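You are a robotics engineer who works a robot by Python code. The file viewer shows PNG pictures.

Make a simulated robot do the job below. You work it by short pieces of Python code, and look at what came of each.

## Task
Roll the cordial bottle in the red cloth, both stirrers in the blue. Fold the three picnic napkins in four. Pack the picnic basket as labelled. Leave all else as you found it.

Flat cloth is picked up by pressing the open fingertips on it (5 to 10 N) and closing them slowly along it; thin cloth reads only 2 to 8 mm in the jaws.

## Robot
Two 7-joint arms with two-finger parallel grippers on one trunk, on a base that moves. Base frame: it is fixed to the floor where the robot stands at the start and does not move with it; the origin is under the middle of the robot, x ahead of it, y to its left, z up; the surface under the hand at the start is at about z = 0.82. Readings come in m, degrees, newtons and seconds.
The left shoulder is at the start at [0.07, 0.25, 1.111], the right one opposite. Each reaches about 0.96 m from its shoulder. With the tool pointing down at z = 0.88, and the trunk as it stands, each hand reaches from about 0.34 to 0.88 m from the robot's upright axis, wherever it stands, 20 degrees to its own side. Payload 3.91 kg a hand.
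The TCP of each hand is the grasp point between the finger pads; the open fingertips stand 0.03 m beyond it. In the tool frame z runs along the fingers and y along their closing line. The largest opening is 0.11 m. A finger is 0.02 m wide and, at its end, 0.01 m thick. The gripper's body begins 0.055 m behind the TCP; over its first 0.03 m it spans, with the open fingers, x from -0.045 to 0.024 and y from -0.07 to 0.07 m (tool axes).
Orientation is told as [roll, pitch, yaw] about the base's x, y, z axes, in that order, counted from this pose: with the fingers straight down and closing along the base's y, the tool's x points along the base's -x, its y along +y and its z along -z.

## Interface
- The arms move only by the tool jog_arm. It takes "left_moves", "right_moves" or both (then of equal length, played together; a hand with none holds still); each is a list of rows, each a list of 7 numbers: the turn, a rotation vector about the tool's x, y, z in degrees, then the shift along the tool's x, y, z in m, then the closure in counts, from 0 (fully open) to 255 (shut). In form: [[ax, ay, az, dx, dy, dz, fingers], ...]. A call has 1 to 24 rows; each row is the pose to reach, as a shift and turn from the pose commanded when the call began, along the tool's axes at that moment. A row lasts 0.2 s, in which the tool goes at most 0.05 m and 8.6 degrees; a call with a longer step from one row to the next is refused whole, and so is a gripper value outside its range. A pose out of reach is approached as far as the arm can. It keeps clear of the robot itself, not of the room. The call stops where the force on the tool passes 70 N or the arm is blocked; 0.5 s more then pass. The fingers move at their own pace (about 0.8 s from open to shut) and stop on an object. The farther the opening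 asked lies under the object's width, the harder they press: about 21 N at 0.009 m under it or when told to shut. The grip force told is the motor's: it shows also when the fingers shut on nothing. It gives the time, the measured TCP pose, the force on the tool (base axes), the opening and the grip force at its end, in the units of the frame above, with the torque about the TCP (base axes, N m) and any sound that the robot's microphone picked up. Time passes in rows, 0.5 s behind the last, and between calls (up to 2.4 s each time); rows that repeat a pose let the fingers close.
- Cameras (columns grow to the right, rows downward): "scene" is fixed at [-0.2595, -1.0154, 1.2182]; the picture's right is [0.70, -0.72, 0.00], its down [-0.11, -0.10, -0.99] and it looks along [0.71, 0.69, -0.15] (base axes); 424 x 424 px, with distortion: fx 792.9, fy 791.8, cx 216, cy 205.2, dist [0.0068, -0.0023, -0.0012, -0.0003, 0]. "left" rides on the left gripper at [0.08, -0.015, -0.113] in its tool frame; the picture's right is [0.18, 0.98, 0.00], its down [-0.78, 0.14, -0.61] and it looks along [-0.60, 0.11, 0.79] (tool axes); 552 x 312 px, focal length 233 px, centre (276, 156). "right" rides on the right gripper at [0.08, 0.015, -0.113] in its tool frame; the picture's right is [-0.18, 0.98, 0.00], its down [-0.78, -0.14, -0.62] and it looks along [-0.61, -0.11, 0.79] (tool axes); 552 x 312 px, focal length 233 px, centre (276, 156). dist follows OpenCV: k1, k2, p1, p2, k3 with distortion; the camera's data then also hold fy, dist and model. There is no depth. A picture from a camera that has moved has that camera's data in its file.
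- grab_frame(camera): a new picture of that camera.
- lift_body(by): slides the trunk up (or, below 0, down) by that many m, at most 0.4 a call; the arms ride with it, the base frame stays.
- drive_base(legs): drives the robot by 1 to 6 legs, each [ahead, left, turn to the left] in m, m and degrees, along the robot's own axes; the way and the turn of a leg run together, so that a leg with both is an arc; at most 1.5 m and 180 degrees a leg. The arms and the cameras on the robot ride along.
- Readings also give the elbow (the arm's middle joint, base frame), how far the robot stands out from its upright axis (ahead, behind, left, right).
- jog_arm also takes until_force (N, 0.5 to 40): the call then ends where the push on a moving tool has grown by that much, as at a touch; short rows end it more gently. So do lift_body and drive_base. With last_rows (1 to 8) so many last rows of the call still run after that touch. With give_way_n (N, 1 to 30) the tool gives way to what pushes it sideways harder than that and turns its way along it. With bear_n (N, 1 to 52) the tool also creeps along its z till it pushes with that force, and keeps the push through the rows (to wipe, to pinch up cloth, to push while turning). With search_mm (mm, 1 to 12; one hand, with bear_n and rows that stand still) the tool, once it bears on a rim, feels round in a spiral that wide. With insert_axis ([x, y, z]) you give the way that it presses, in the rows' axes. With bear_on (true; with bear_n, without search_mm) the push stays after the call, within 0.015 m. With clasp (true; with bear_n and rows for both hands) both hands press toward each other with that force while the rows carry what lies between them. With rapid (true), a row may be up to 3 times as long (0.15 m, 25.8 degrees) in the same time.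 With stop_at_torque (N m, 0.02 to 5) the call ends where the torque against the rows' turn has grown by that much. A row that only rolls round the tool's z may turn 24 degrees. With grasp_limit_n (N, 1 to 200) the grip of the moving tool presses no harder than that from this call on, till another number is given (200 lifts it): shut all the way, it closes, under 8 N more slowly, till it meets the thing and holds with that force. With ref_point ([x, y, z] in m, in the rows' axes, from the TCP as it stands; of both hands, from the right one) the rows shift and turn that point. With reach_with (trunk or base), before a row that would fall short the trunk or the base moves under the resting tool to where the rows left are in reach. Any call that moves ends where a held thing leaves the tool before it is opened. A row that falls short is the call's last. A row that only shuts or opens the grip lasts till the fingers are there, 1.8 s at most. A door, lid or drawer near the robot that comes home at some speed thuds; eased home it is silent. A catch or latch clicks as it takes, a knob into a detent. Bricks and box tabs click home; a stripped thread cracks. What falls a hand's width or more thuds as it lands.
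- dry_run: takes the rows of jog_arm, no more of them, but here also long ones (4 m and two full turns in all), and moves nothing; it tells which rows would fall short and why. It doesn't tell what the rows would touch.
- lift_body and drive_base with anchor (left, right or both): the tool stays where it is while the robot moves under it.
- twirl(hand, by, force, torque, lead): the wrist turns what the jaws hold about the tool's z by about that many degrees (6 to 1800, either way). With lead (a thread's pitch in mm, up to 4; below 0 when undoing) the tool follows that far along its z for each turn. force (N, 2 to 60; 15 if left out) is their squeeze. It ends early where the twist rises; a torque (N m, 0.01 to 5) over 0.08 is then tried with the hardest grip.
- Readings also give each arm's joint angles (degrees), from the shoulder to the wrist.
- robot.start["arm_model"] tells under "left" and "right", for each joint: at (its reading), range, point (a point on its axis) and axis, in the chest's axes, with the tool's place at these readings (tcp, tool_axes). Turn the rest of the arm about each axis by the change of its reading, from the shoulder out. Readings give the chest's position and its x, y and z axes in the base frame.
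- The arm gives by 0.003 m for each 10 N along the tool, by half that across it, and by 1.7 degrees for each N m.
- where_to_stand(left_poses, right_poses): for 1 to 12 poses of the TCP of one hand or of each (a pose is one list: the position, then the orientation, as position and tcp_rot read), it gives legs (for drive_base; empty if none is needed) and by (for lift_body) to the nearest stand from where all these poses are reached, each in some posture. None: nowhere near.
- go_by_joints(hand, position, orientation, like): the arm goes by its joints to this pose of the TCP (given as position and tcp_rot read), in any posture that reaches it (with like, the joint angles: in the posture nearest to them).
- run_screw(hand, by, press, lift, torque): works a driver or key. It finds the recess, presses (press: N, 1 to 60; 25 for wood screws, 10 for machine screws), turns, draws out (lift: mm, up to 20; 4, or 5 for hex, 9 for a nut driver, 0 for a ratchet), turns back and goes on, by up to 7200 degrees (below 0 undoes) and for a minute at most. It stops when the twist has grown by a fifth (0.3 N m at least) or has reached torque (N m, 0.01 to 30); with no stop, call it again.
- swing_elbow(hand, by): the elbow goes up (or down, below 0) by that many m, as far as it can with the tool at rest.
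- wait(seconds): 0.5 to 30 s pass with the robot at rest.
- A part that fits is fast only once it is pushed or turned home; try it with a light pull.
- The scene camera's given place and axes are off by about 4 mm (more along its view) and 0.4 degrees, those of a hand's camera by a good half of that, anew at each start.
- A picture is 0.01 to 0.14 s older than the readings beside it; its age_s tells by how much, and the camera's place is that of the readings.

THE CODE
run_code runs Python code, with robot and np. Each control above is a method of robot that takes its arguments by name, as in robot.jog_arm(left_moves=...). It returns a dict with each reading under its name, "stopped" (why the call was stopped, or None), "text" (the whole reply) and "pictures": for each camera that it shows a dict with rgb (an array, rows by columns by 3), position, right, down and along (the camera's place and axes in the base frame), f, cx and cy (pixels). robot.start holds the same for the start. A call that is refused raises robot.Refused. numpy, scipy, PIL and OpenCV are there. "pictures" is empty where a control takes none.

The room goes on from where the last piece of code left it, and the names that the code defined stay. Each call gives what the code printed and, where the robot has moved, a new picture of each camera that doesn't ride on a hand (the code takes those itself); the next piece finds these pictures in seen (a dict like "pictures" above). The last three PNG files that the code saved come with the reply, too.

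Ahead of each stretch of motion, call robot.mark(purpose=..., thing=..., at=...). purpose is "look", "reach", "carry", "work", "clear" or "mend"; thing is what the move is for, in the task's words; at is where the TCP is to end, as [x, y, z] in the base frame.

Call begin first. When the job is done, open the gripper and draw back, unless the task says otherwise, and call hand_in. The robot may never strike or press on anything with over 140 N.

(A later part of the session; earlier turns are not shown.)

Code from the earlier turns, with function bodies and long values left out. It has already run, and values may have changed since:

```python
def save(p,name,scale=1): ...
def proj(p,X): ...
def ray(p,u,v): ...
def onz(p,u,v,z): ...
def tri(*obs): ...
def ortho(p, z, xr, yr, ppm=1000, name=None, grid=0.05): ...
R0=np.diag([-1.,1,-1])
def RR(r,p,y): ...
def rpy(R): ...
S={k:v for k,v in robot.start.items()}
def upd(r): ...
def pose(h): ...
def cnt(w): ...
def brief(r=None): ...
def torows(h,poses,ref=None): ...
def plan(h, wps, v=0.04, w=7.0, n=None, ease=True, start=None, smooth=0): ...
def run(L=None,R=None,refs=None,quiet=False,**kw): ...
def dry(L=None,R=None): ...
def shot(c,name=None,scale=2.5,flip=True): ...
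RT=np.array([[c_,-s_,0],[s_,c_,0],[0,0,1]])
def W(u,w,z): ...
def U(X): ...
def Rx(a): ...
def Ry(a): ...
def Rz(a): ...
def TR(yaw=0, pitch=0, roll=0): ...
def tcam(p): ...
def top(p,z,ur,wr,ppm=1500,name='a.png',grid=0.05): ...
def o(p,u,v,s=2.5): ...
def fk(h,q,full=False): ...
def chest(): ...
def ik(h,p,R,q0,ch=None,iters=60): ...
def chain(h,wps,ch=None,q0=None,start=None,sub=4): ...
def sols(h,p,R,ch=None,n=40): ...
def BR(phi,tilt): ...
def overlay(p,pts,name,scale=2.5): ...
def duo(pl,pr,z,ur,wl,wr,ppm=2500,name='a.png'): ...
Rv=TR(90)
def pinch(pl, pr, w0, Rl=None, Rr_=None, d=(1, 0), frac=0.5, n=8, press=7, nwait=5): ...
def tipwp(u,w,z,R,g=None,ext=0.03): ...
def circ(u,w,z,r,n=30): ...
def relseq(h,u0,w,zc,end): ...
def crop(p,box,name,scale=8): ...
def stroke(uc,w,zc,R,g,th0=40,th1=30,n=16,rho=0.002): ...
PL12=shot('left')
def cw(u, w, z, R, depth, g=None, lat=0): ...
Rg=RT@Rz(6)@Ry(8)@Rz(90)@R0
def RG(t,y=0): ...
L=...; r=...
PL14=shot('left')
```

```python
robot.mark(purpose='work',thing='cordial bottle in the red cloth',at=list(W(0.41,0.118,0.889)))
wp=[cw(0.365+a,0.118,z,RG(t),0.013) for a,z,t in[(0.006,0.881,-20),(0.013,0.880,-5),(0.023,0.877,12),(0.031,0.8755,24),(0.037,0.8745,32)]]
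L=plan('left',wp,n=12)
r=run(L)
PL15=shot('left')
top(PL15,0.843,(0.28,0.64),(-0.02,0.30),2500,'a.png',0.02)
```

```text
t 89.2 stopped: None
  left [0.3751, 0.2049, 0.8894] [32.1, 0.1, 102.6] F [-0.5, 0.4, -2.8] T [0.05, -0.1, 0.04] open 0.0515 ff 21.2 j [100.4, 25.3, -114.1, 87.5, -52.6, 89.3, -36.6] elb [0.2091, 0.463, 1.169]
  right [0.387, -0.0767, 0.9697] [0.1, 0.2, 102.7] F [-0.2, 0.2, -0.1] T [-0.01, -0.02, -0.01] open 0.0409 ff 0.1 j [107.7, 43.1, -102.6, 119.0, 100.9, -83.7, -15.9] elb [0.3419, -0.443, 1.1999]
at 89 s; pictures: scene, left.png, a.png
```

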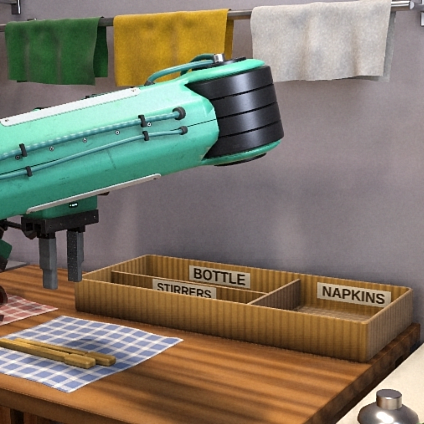

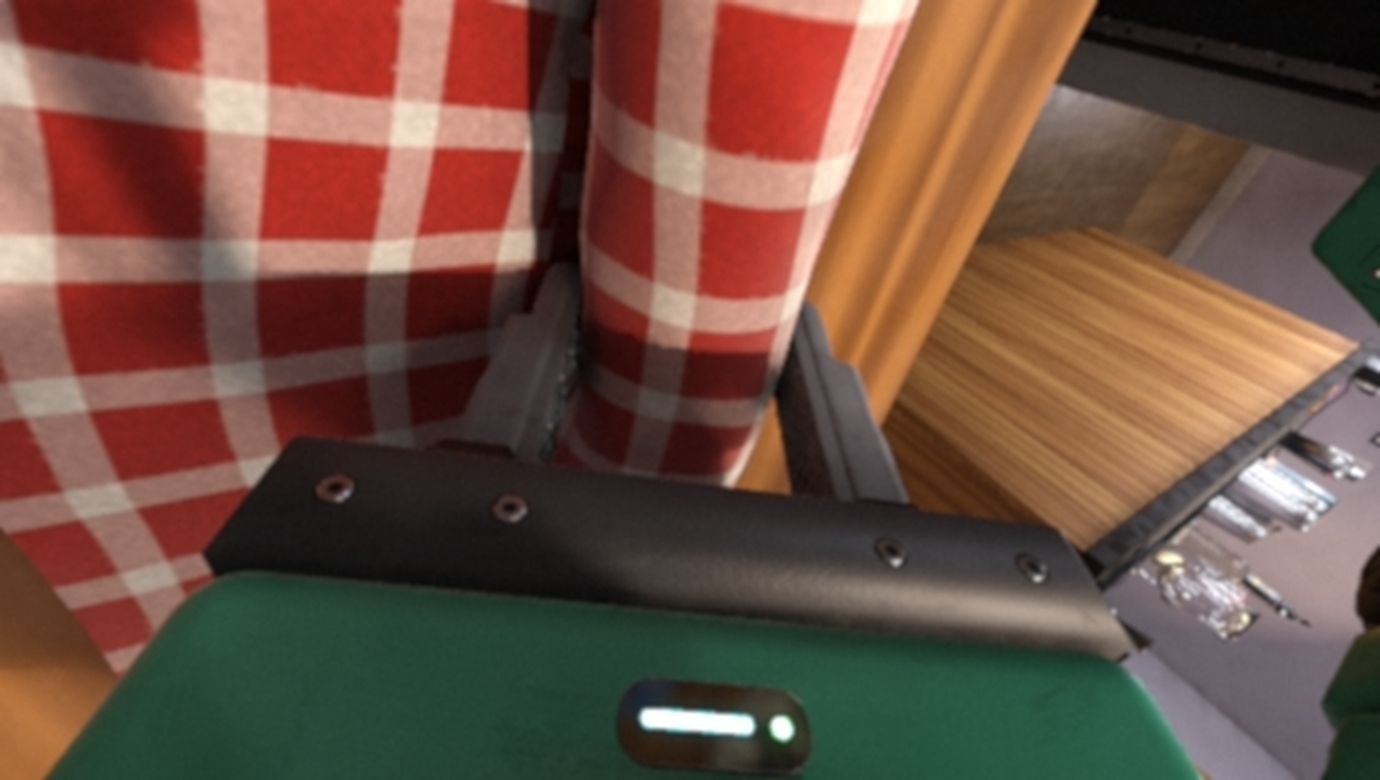

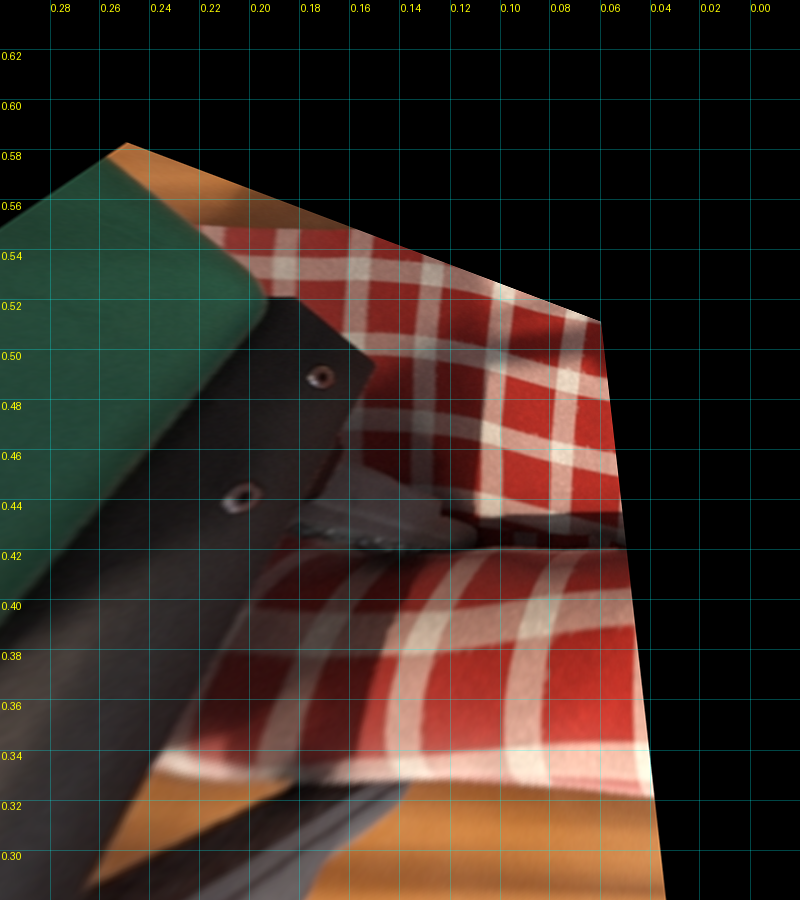

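```python
def back(h,uc,w,zc,z0,d0,t0=32,t1=-33,w0=0.062,Rf=None):
    Rf=Rf or RG
    a=cw(uc+0.003,w,z0,Rf(t0),d0,cnt(w0),0.004)
    Q=[a,a]
    Q+=plan(h,[cw(uc,w,zc,Rf(20),0.002,cnt(0.078),0.003),cw(uc,w,zc,Rf(0),0.0,cnt(0.082)),cw(uc,w,zc,Rf(-20),0.003,cnt(0.08),-0.002),cw(uc,w,zc,Rf(t1),0.005,cnt(0.068),-0.001)],start=a,w=7.8,n=10)
    return Q
L=back('left',0.399,0.118,0.870,0.8745,0.013)
r=run(L)
PL16=shot('left'); overlay(PL16,circ(0.399,0.07,0.870,0.027)+circ(0.399,0.12,0.870,0.027),'left.png')
```

```text
t 92.2 stopped: None
  left [0.3502, 0.1997, 0.8922] [-32.9, -0.1, 102.7] F [-1.4, -0.5, 3.9] T [-0.02, 0.16, 0.0] open 0.067 ff 0.2 j [112.6, 30.4, -125.0, 129.2, -124.9, 66.6, 18.9] elb [0.167, 0.4889, 1.237]
  right [0.387, -0.0768, 0.9696] [0.0, 0.2, 102.7] F [-0.3, 0.1, -0.1] T [-0.01, -0.03, -0.01] open 0.0409 ff 0.1 j [107.6, 43.1, -102.7, 118.9, 100.8, -83.6, -16.0] elb [0.3419, -0.443, 1.1999]
at 92 s; pictures: scene, left.png
```

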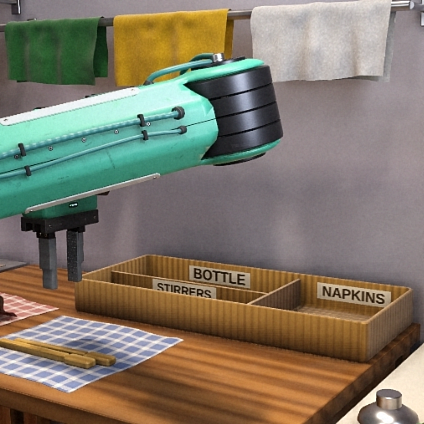

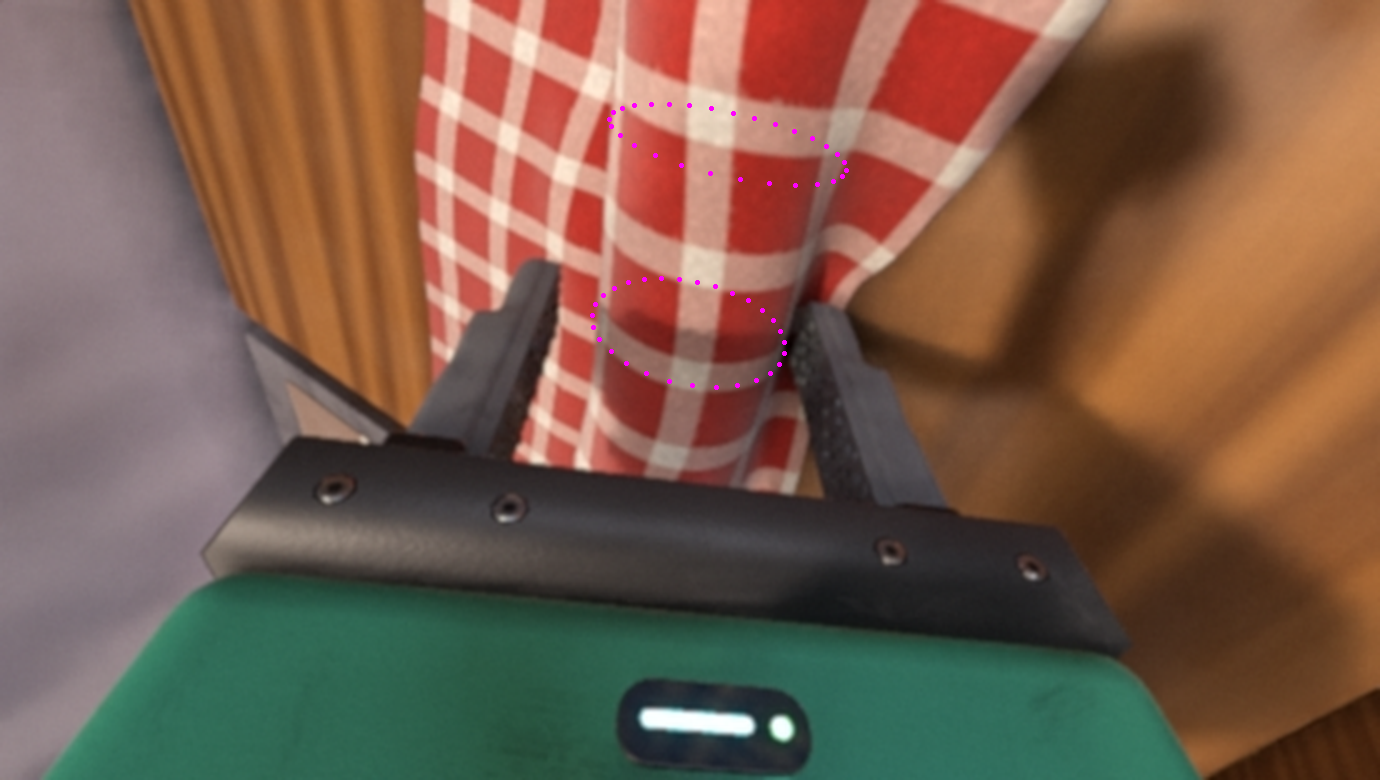

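```python
top(PL16,0.845,(0.28,0.64),(-0.02,0.30),2500,'a.png',0.02)
sc=shot('scene'); crop(sc,(0,255,100,345),'scene.png',10)
print(U(PL16['position']))
```

```text
[0.3365 0.0359 0.9944]
at 92 s; pictures: a.png, scene.png
```

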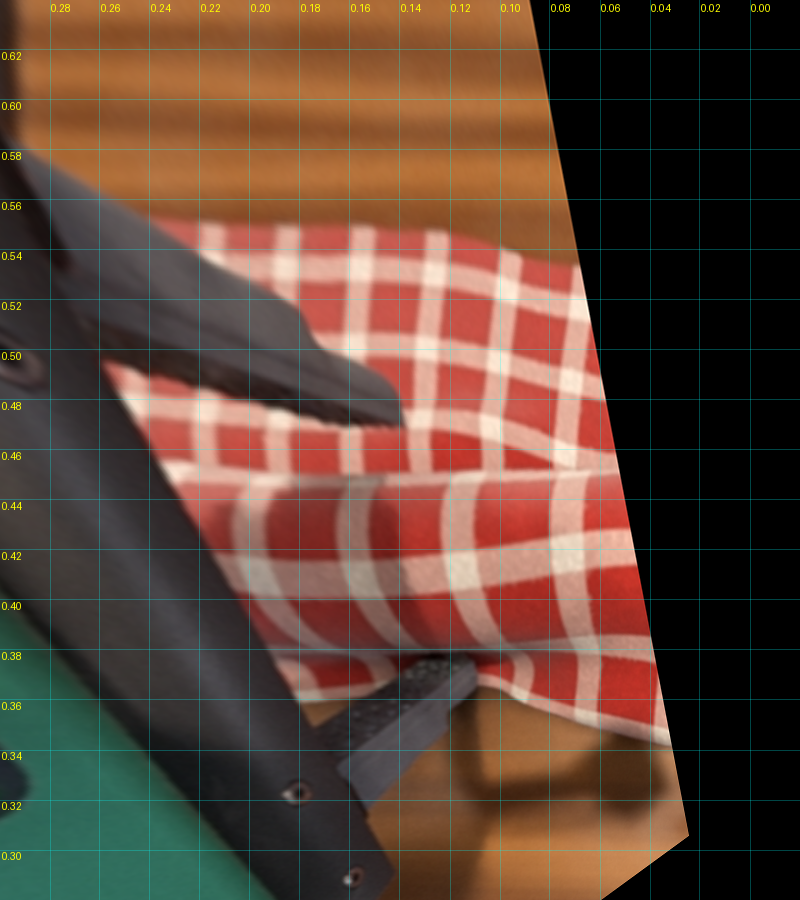

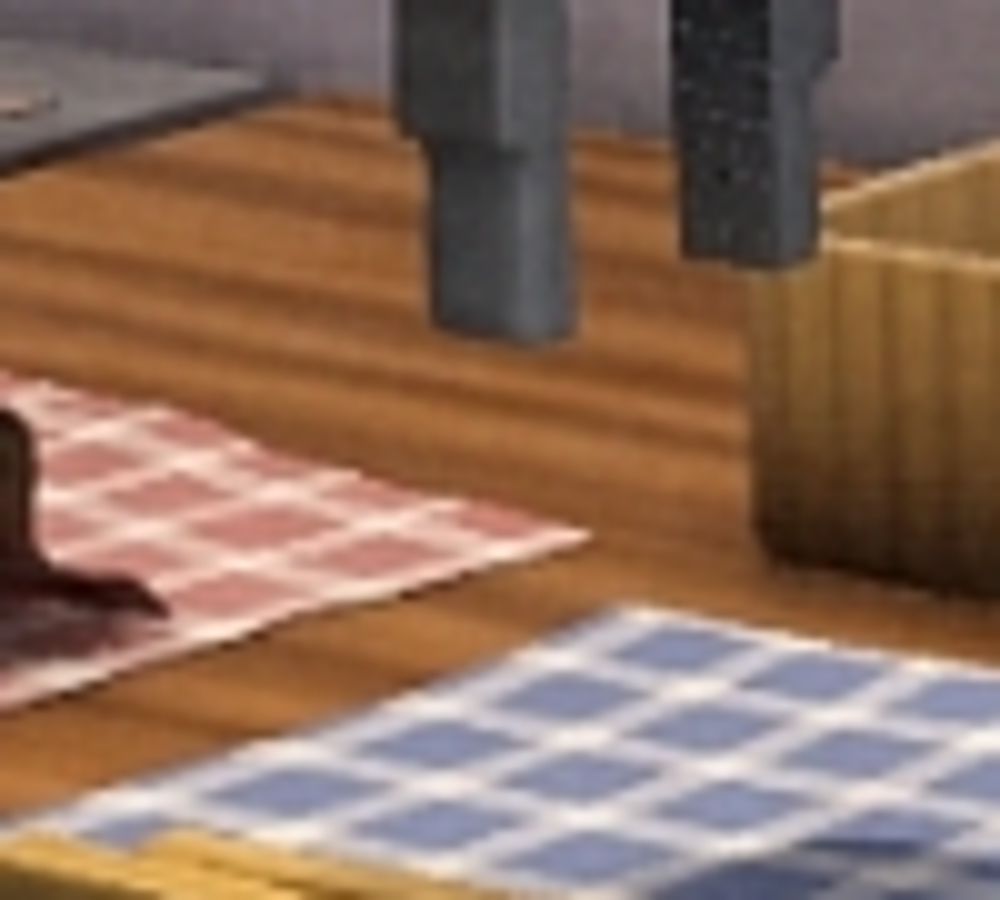

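```python
robot.mark(purpose='mend',thing='cordial bottle in the red cloth',at=list(W(0.41,0.118,0.893)))
a=cw(0.399,0.118,0.870,RG(-20),0.008,cnt(0.066))
L=plan('left',[cw(0.399,0.118,0.873,RG(-27),0.005,cnt(0.067)),a],n=3,ease=False)+[(a[0],a[1],255)]
r=run(L)
L=plan('left',[cw(0.392,0.118,0.876,RG(-25),0.008),cw(0.366,0.118,0.876,RG(-35),0.008)],n=5)
r=run(L)
PL17=shot('left')
top(PL17,0.845,(0.28,0.64),(-0.02,0.30),2500,'a.png',0.02)
```

```text
t 94.2 stopped: None
  left [0.3566, 0.2014, 0.8897] [-19.8, 0.0, 102.7] F [-0.7, 0.2, 0.2] T [0.03, 0.04, 0.01] open 0.0518 ff 21.1 j [113.8, 30.7, -124.0, 122.4, -105.6, 61.4, 4.6] elb [0.1638, 0.489, 1.243]
  right [0.387, -0.0766, 0.9697] [0.1, 0.2, 102.7] F [-0.1, -0.1, -0.2] T [0.02, -0.02, 0.0] open 0.0409 ff 0.1 j [107.6, 43.1, -102.7, 118.9, 100.8, -83.6, -15.9] elb [0.3419, -0.443, 1.1999]
t 95.6 stopped: None
  left [0.3186, 0.1927, 0.8939] [-35.4, 0.0, 102.7] F [-0.3, -0.6, -3.5] T [0.01, 0.05, 0.02] open 0.0515 ff 20.4 j [112.7, 29.9, -125.4, 135.2, -129.6, 70.9, 25.7] elb [0.17, 0.486, 1.2381]
  right [0.3871, -0.0766, 0.9698] [0.1, 0.2, 102.7] F [-0.1, -0.2, -0.1] T [0.03, -0.01, 0.0] open 0.0409 ff 0.0 j [107.6, 43.1, -102.7, 118.9, 100.8, -83.6, -15.9] elb [0.3419, -0.443, 1.1999]
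at 96 s; pictures: scene, left.png, a.png
```

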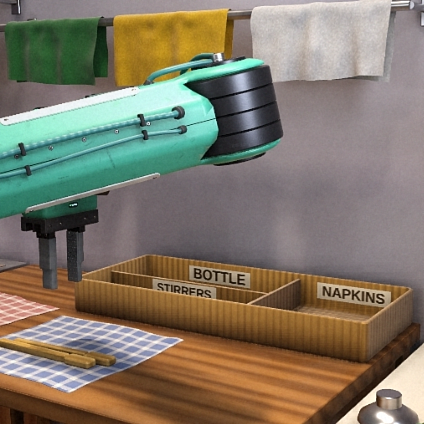

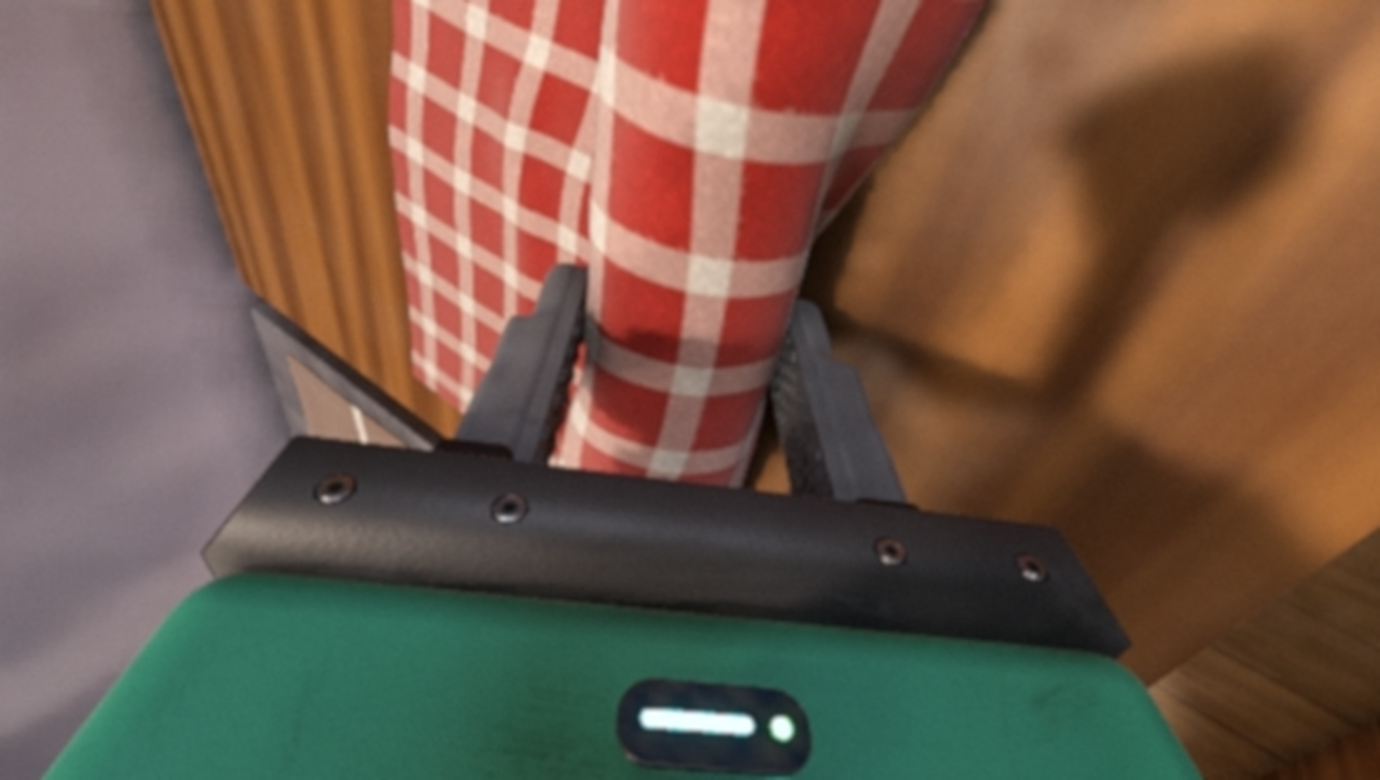

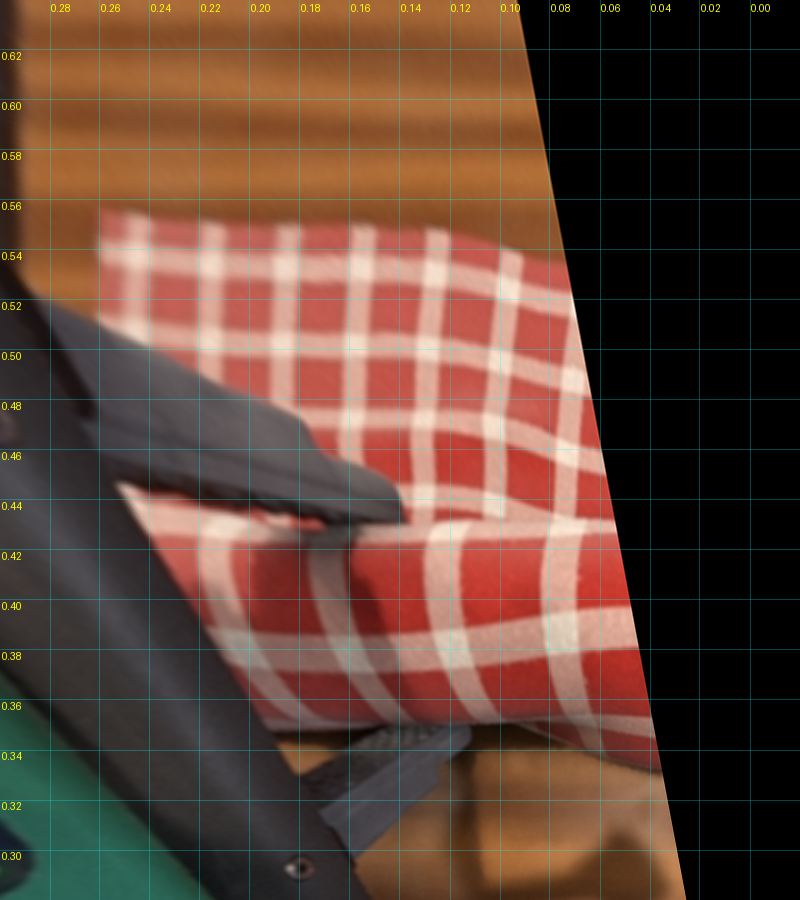

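```python
robot.mark(purpose='work',thing='cordial bottle in the red cloth',at=list(W(0.405,0.118,0.889)))
YW=-3
RGy=lambda t: RG(t,YW)
wp=[cw(0.360+a,0.118,z,RGy(t),0.008) for a,z,t in[(0.0,0.875,-28),(0.006,0.873,-12),(0.016,0.871,8),(0.026,0.871,25),(0.034,0.8715,38)]]
L=plan('left',wp,n=12)
r=run(L)
PL18=shot('left')
```

```text
t 98.4 stopped: None
  left [0.3718, 0.2043, 0.8891] [38.1, -0.1, 99.8] F [-1.0, 0.5, 0.1] T [0.05, -0.13, 0.01] open 0.0515 ff 21.1 j [100.6, 22.6, -117.1, 83.9, -47.5, 93.1, -41.5] elb [0.2189, 0.448, 1.1732]
  right [0.3869, -0.0768, 0.9697] [0.0, 0.2, 102.7] F [0.0, -0.1, -0.1] T [0.02, 0.0, 0.0] open 0.0409 ff 0.1 j [107.6, 43.1, -102.7, 119.1, 100.7, -83.5, -15.8] elb [0.3421, -0.443, 1.2011]
at 98 s; pictures: scene, left.png
```

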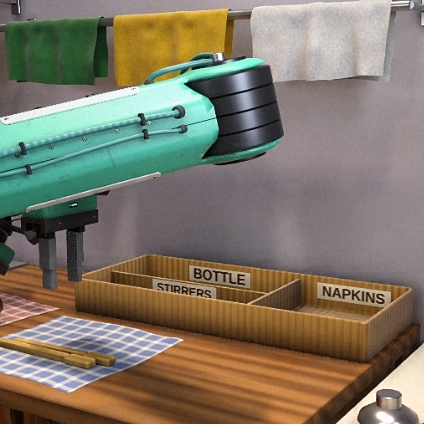

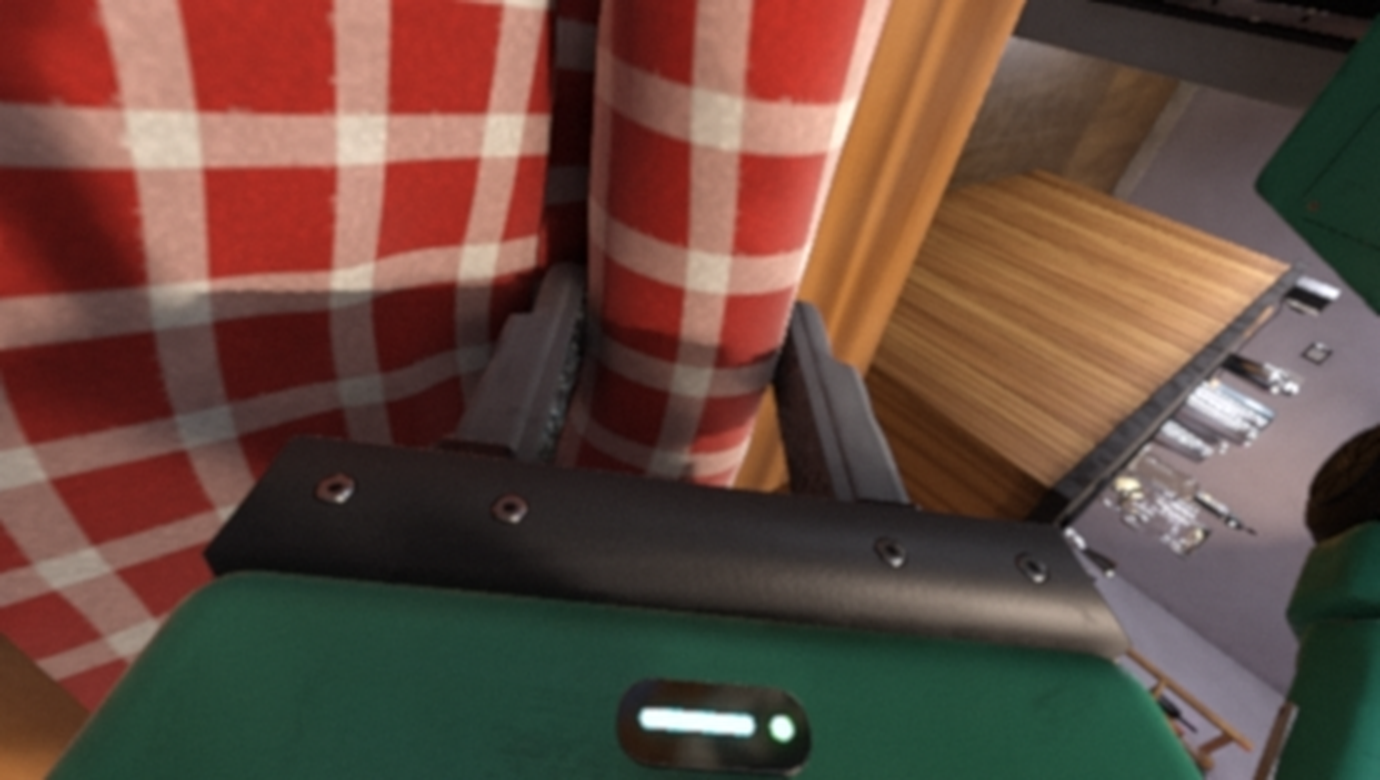

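```python
def back1(h,uc,w,zc,z0,d0,t0,Rf,w0=0.052):
    a=cw(uc,w,z0,Rf(t0),d0,cnt(w0+0.012),0.006)
    b=cw(uc,w,z0,Rf(t0),d0-0.003,cnt(w0+0.026),0.012)
    Q=[a,b]
    Q+=plan(h,[cw(uc,w,zc,Rf(t0-10),-0.004,cnt(0.098),0.014),cw(uc,w,zc,Rf(0),-0.006,cnt(0.108),0.004)],start=b,n=6)
    return Q
L=back1('left',0.394,0.118,0.870,0.8715,0.008,38,RGy)
r=run(L)
PL19=shot('left'); overlay(PL19,circ(0.392,0.07,0.870,0.027)+circ(0.394,0.12,0.870,0.027),'left.png')
top(PL19,0.845,(0.28,0.64),(-0.02,0.30),2500,'a.png',0.02)
```

```text
t 100.5 stopped: None
  left [0.3548, 0.2013, 0.9054] [-0.2, 0.1, 99.6] F [-0.2, -0.1, 0.0] T [0.02, -0.03, -0.01] open 0.1082 ff 0.1 j [113.7, 30.3, -121.1, 112.1, -77.1, 65.7, -19.8] elb [0.165, 0.487, 1.244]
  right [0.3872, -0.0768, 0.9696] [0.1, 0.2, 102.7] F [0.0, -0.1, 0.0] T [0.01, 0.0, 0.0] open 0.0409 ff 0.0 j [107.6, 43.1, -102.7, 118.9, 100.8, -83.6, -15.9] elb [0.3419, -0.443, 1.2002]
at 100 s; pictures: scene, left.png, a.png
```

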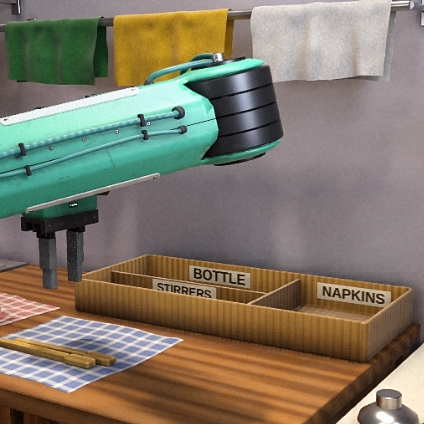

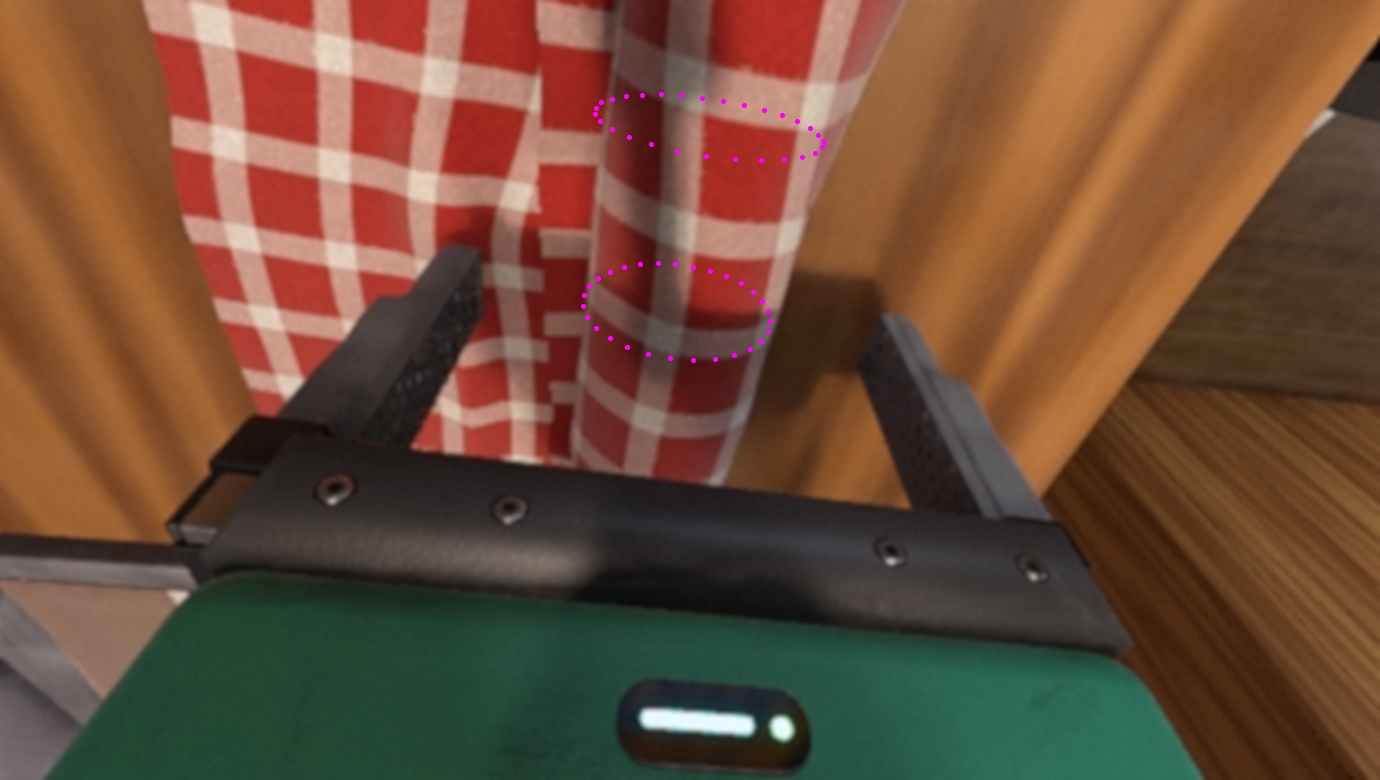

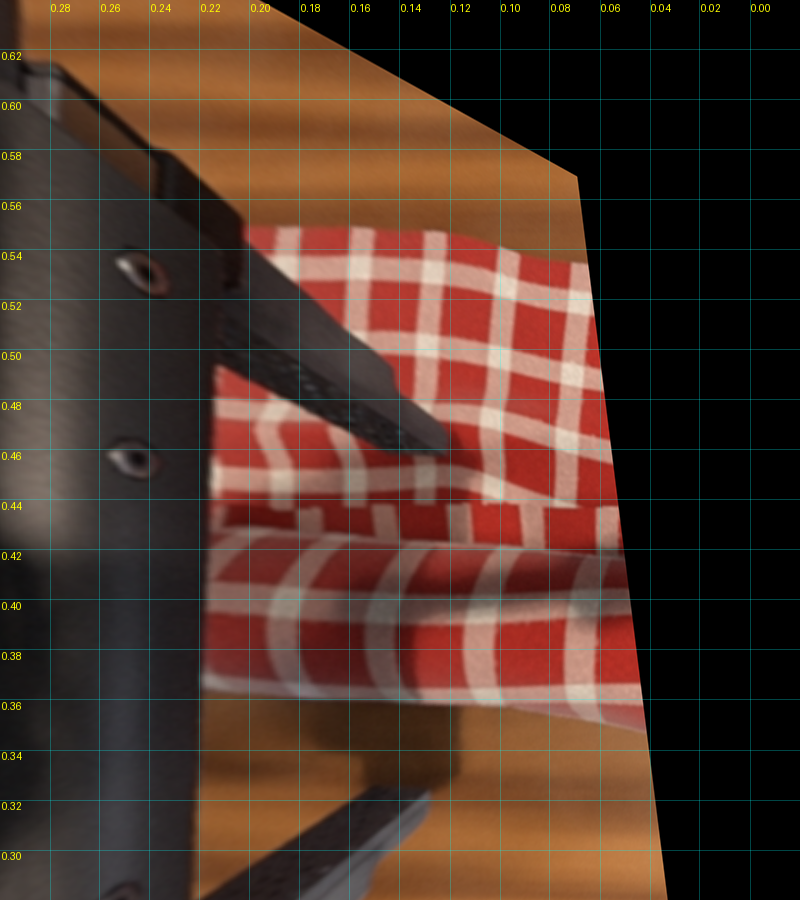

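```python
def back2(h,uc,w,zc,t1,Rf,d=0.006,start=None,wc=0.066):
    Q=plan(h,[cw(uc-0.005,w,zc+0.002,Rf(-18),0.0,cnt(0.108)),cw(uc-0.012,w,zc+0.014,Rf(t1),d,cnt(0.098))],n=5,ease=False,start=start)
    Q+=[cw(uc-0.011,w,zc+0.012,Rf(t1),d,cnt(0.084)),cw(uc-0.006,w,zc+0.008,Rf(t1),d,cnt(0.070)),cw(uc-0.002,w,zc+0.004,Rf(t1),d,cnt(0.058)),cw(uc,w,zc+0.001,Rf(t1),d,cnt(0.050))]
    Q+=[cw(uc,w,zc+0.001,Rf(t1),d,255)]
    return Q
def fwd(uc,w,zc,t1,t0,Rf,R=0.0275,d=0.006,n=11,dz=0.0015):
    Q=[];wt=np.ones(n);wt[0]=0.6;wt[-1]=0.5
    for s in np.cumsum(wt)/wt.sum():
        t=t1+(t0-t1)*s; Q.append(cw(uc+R*np.radians(t-t1),w,zc+dz*(t/t0)**2,Rf(t),d,255))
    return Q,uc+R*np.radians(t0-t1)
uc=0.3925
r=run(back2('left',uc,0.118,0.870,-35,RGy))
PL20=shot('left','a.png')
if 0.049<r['left_opening']<0.06 and abs(r['left_contact_force'][2])<12:
    L,uc=fwd(uc,0.118,0.870,-35,40,RGy); r=run(L); print(uc)
PL21=shot('left')
```

```text
t 103.1 stopped: None
  left [0.3427, 0.1988, 0.8927] [-35.2, 0.1, 99.8] F [-0.9, -0.2, 4.1] T [0.05, -0.09, 0.01] open 0.0515 ff 20.7 j [114.1, 30.3, -127.5, 131.6, -129.4, 65.1, 20.6] elb [0.164, 0.4879, 1.244]
  right [0.3869, -0.0768, 0.9697] [0.1, 0.2, 102.7] F [-0.1, -0.2, -0.1] T [0.04, -0.02, 0.0] open 0.0409 ff 0.3 j [107.6, 43.1, -102.7, 118.9, 100.9, -83.6, -16.0] elb [0.3419, -0.443, 1.2002]
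t 105.6 stopped: None
  left [0.4096, 0.2115, 0.8915] [40.2, 0.1, 99.4] F [2.7, 0.4, 8.6] T [0.0, -0.09, 0.01] open 0.0515 ff 20.7 j [99.5, 18.4, -118.2, 73.1, -45.3, 98.3, -47.5] elb [0.2351, 0.4229, 1.166]
  right [0.3872, -0.0772, 0.9696] [0.1, 0.1, 102.7] F [0.1, -0.1, -0.2] T [0.02, 0.02, 0.0] open 0.0409 ff 0.0 j [107.6, 43.1, -102.7, 119.0, 100.8, -83.6, -15.9] elb [0.3419, -0.443, 1.2002]
0.42849741582238304
at 106 s; pictures: scene, a.png, left.png
```

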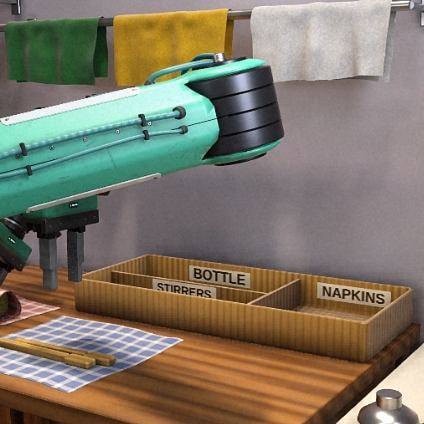

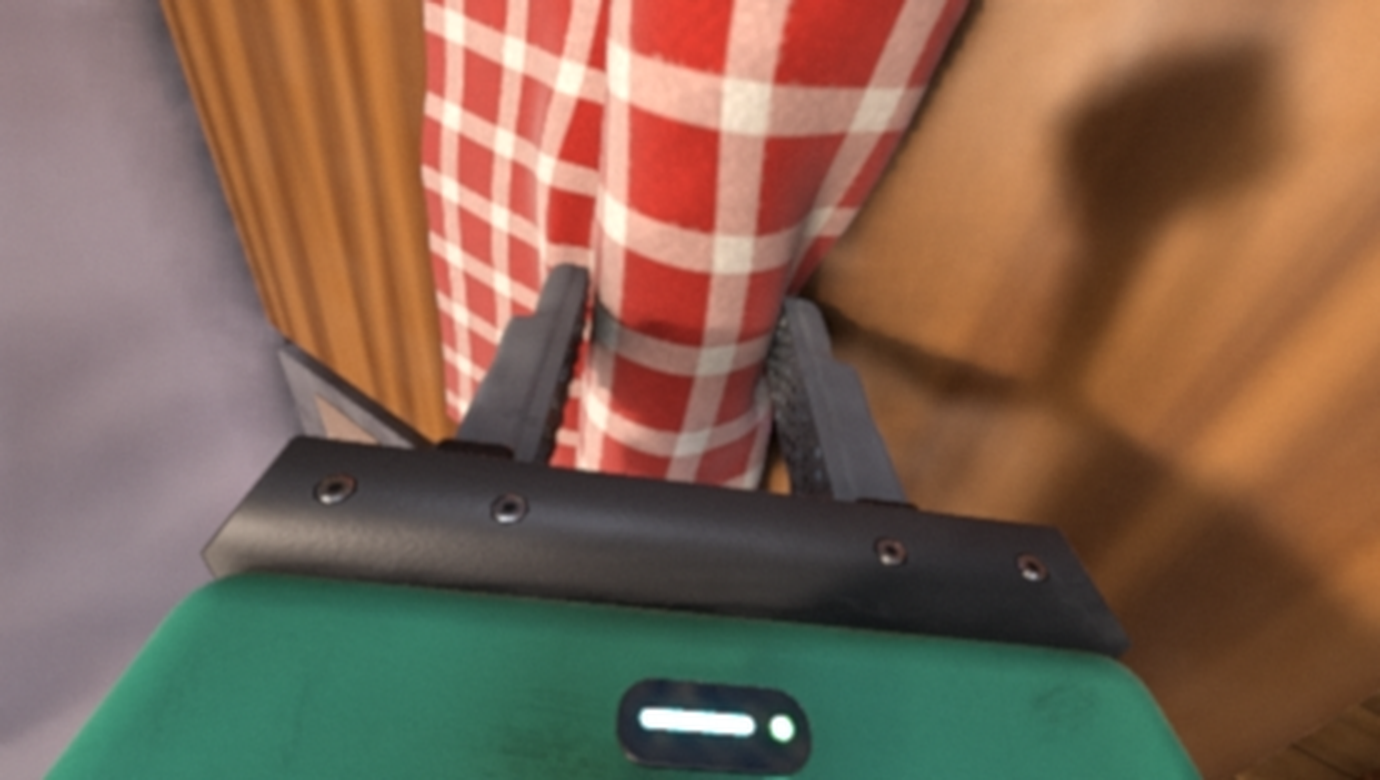

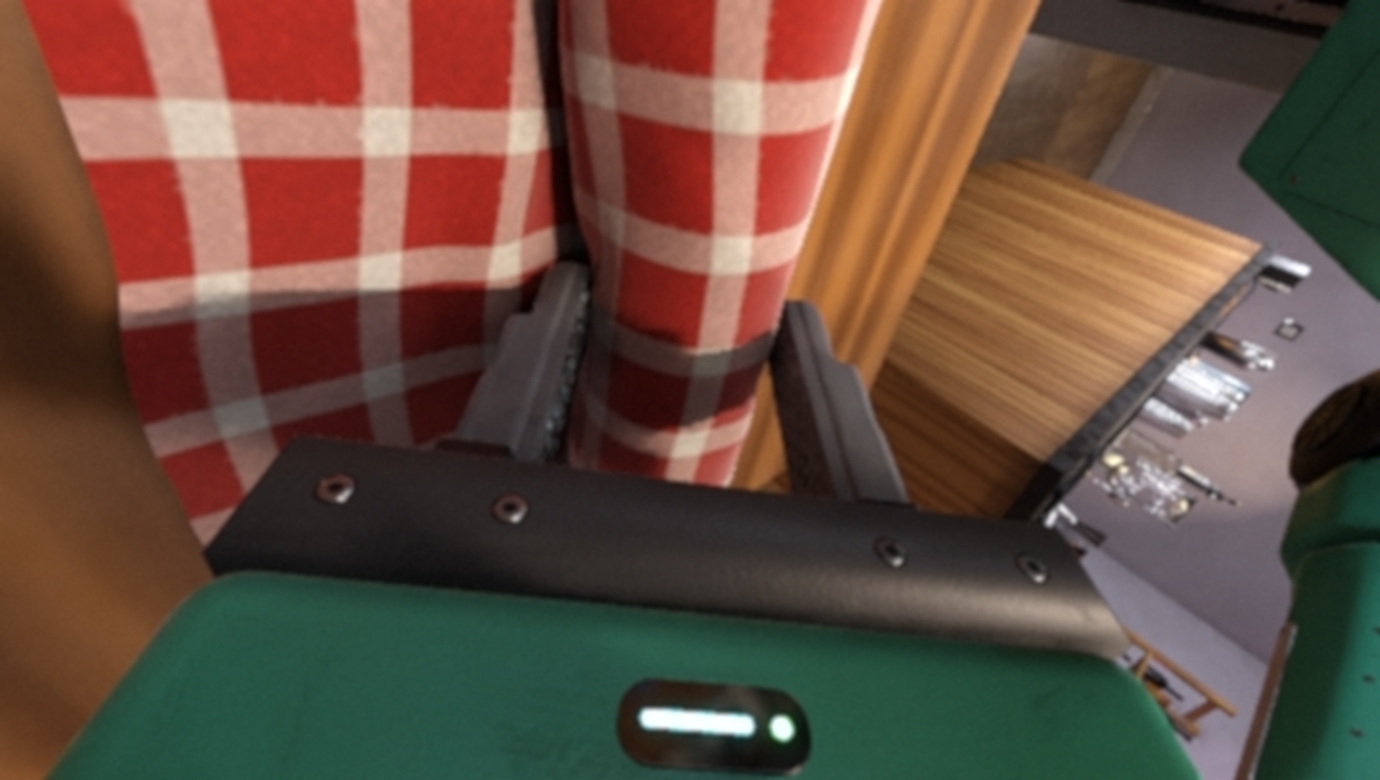

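```python
def swing(h,uc,w,zc,z0,t0,t1,Rf,du=-0.002,d0=0.006,d=0.006,w0=0.052):
    a=cw(uc,w,z0+0.001,Rf(t0),d0,cnt(w0+0.012),0.006)
    b=cw(uc,w,z0+0.001,Rf(t0),d0-0.003,cnt(w0+0.026),0.012)
    uc+=du
    Q=[a,b]+plan(h,[cw(uc,w,zc,Rf(t0-10),-0.004,cnt(0.098),0.014),cw(uc,w,zc,Rf(0),-0.006,cnt(0.108),0.004),cw(uc-0.005,w,zc+0.002,Rf(-18),0.0,cnt(0.108)),cw(uc-0.012,w,zc+0.014,Rf(t1),d,cnt(0.098))],start=b,n=10,ease=False)
    Q+=[cw(uc-0.011,w,zc+0.012,Rf(t1),d,cnt(0.084)),cw(uc-0.006,w,zc+0.008,Rf(t1),d,cnt(0.070)),cw(uc-0.002,w,zc+0.004,Rf(t1),d,cnt(0.058)),cw(uc,w,zc+0.001,Rf(t1),d,cnt(0.050))]
    Q+=[cw(uc,w,zc+0.001,Rf(t1),d,255)]
    return Q,uc
L,uc=swing('left',uc,0.118,0.871,0.8725,40,-34,RGy,du=-0.003)
r=run(L)
PL20=shot('left','a.png')
if 0.049<r['left_opening']<0.064 and abs(r['left_contact_force'][2])<12:
    L,uc=fwd(uc,0.118,0.872,-34,40,RGy,R=0.028); r=run(L); print(uc)
PL21=shot('left')
```

```text
t 109.7 stopped: None
  left [0.3734, 0.2061, 0.8932] [-34.1, -0.2, 100.0] F [-2.3, 0.2, 12.9] T [0.04, -0.09, 0.03] open 0.0515 ff 21.3 j [114.1, 30.1, -127.4, 126.1, -125.9, 61.8, 15.4] elb [0.1651, 0.4871, 1.2449]
  right [0.3862, -0.0768, 0.9695] [0.0, 0.2, 102.7] F [0.2, -0.2, -0.2] T [0.04, 0.03, 0.0] open 0.0409 ff 0.0 j [107.6, 43.0, -102.7, 118.8, 100.8, -83.6, -16.0] elb [0.3421, -0.4432, 1.1991]
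at 110 s; pictures: scene, a.png, left.png
```

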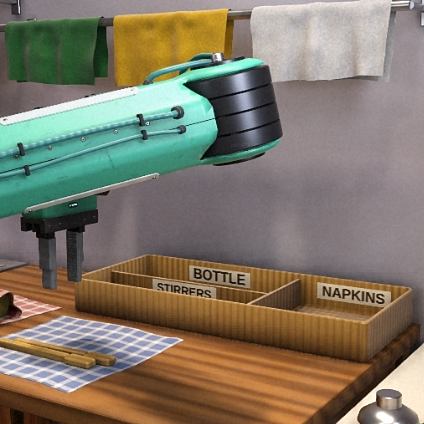

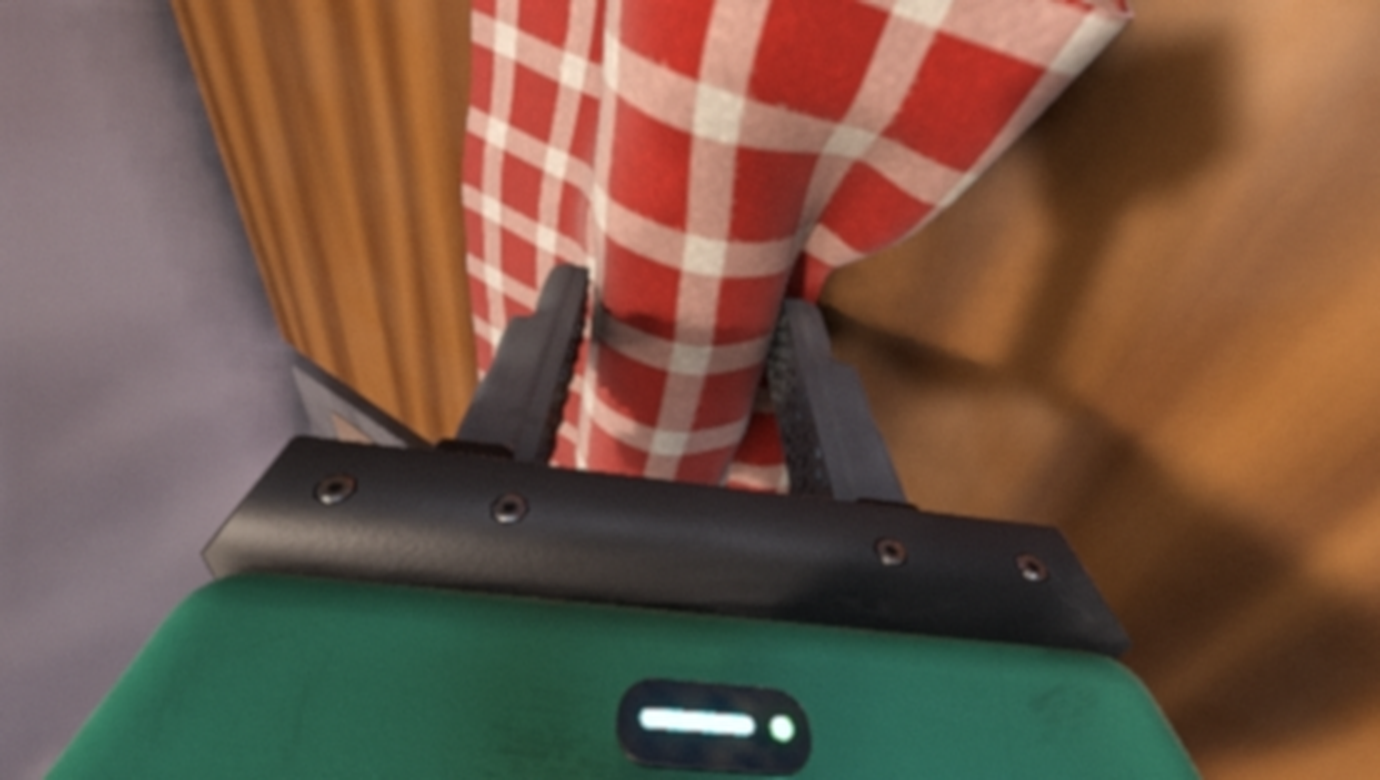

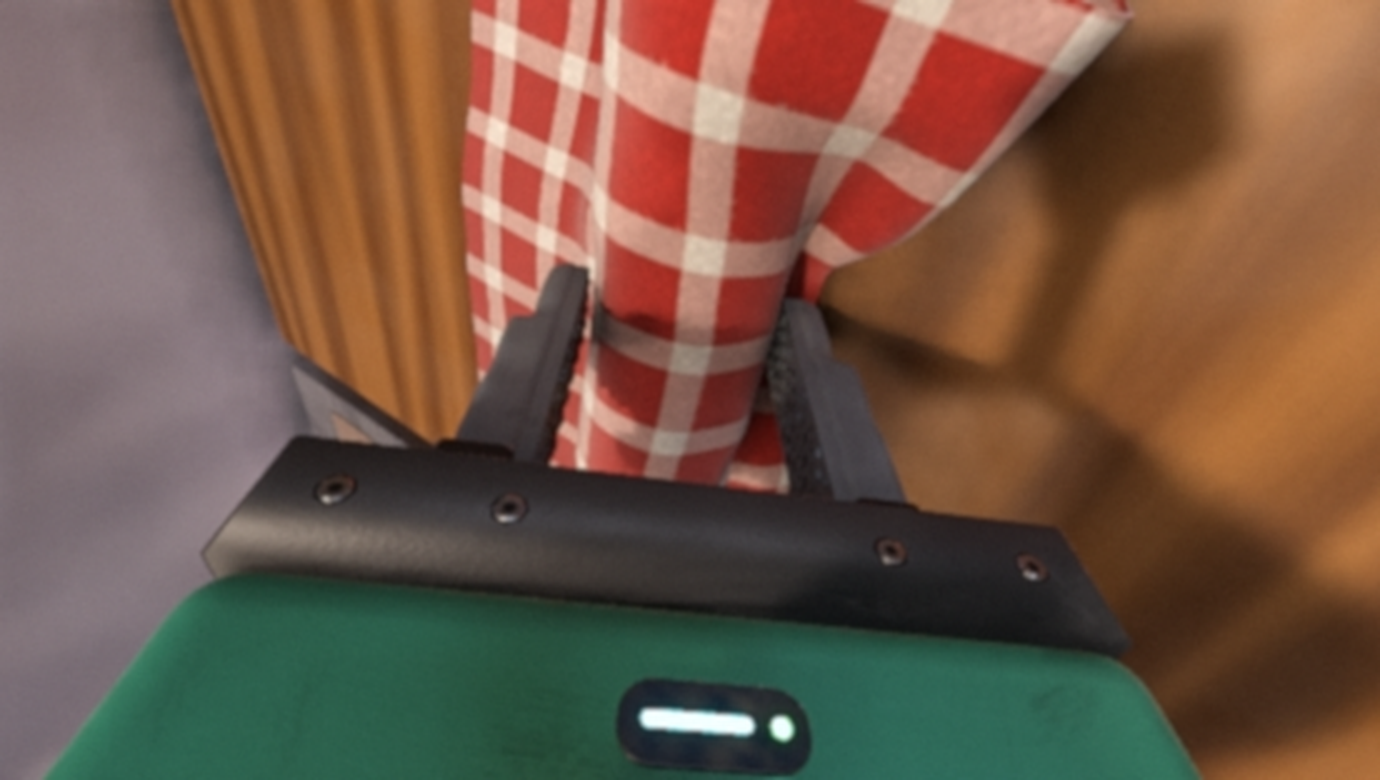

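```python
sc=shot('scene'); crop(sc,(0,265,80,335),'scene.png',12)
top(PL20,0.845,(0.28,0.64),(-0.02,0.30),2500,'a.png',0.02)
print(proj(sc,np.array([W(0.4255,0.05,0.868),W(0.4255,0.01,0.84),W(0.45,0.01,0.84),W(0.53,0.005,0.84)])))
```

```text
[[ -5.558  297.0261]
 [ 12.4396 316.898 ]
 [ 23.2773 313.2758]
 [ 58.5561 302.6019]]
at 110 s; pictures: scene.png, a.png
```

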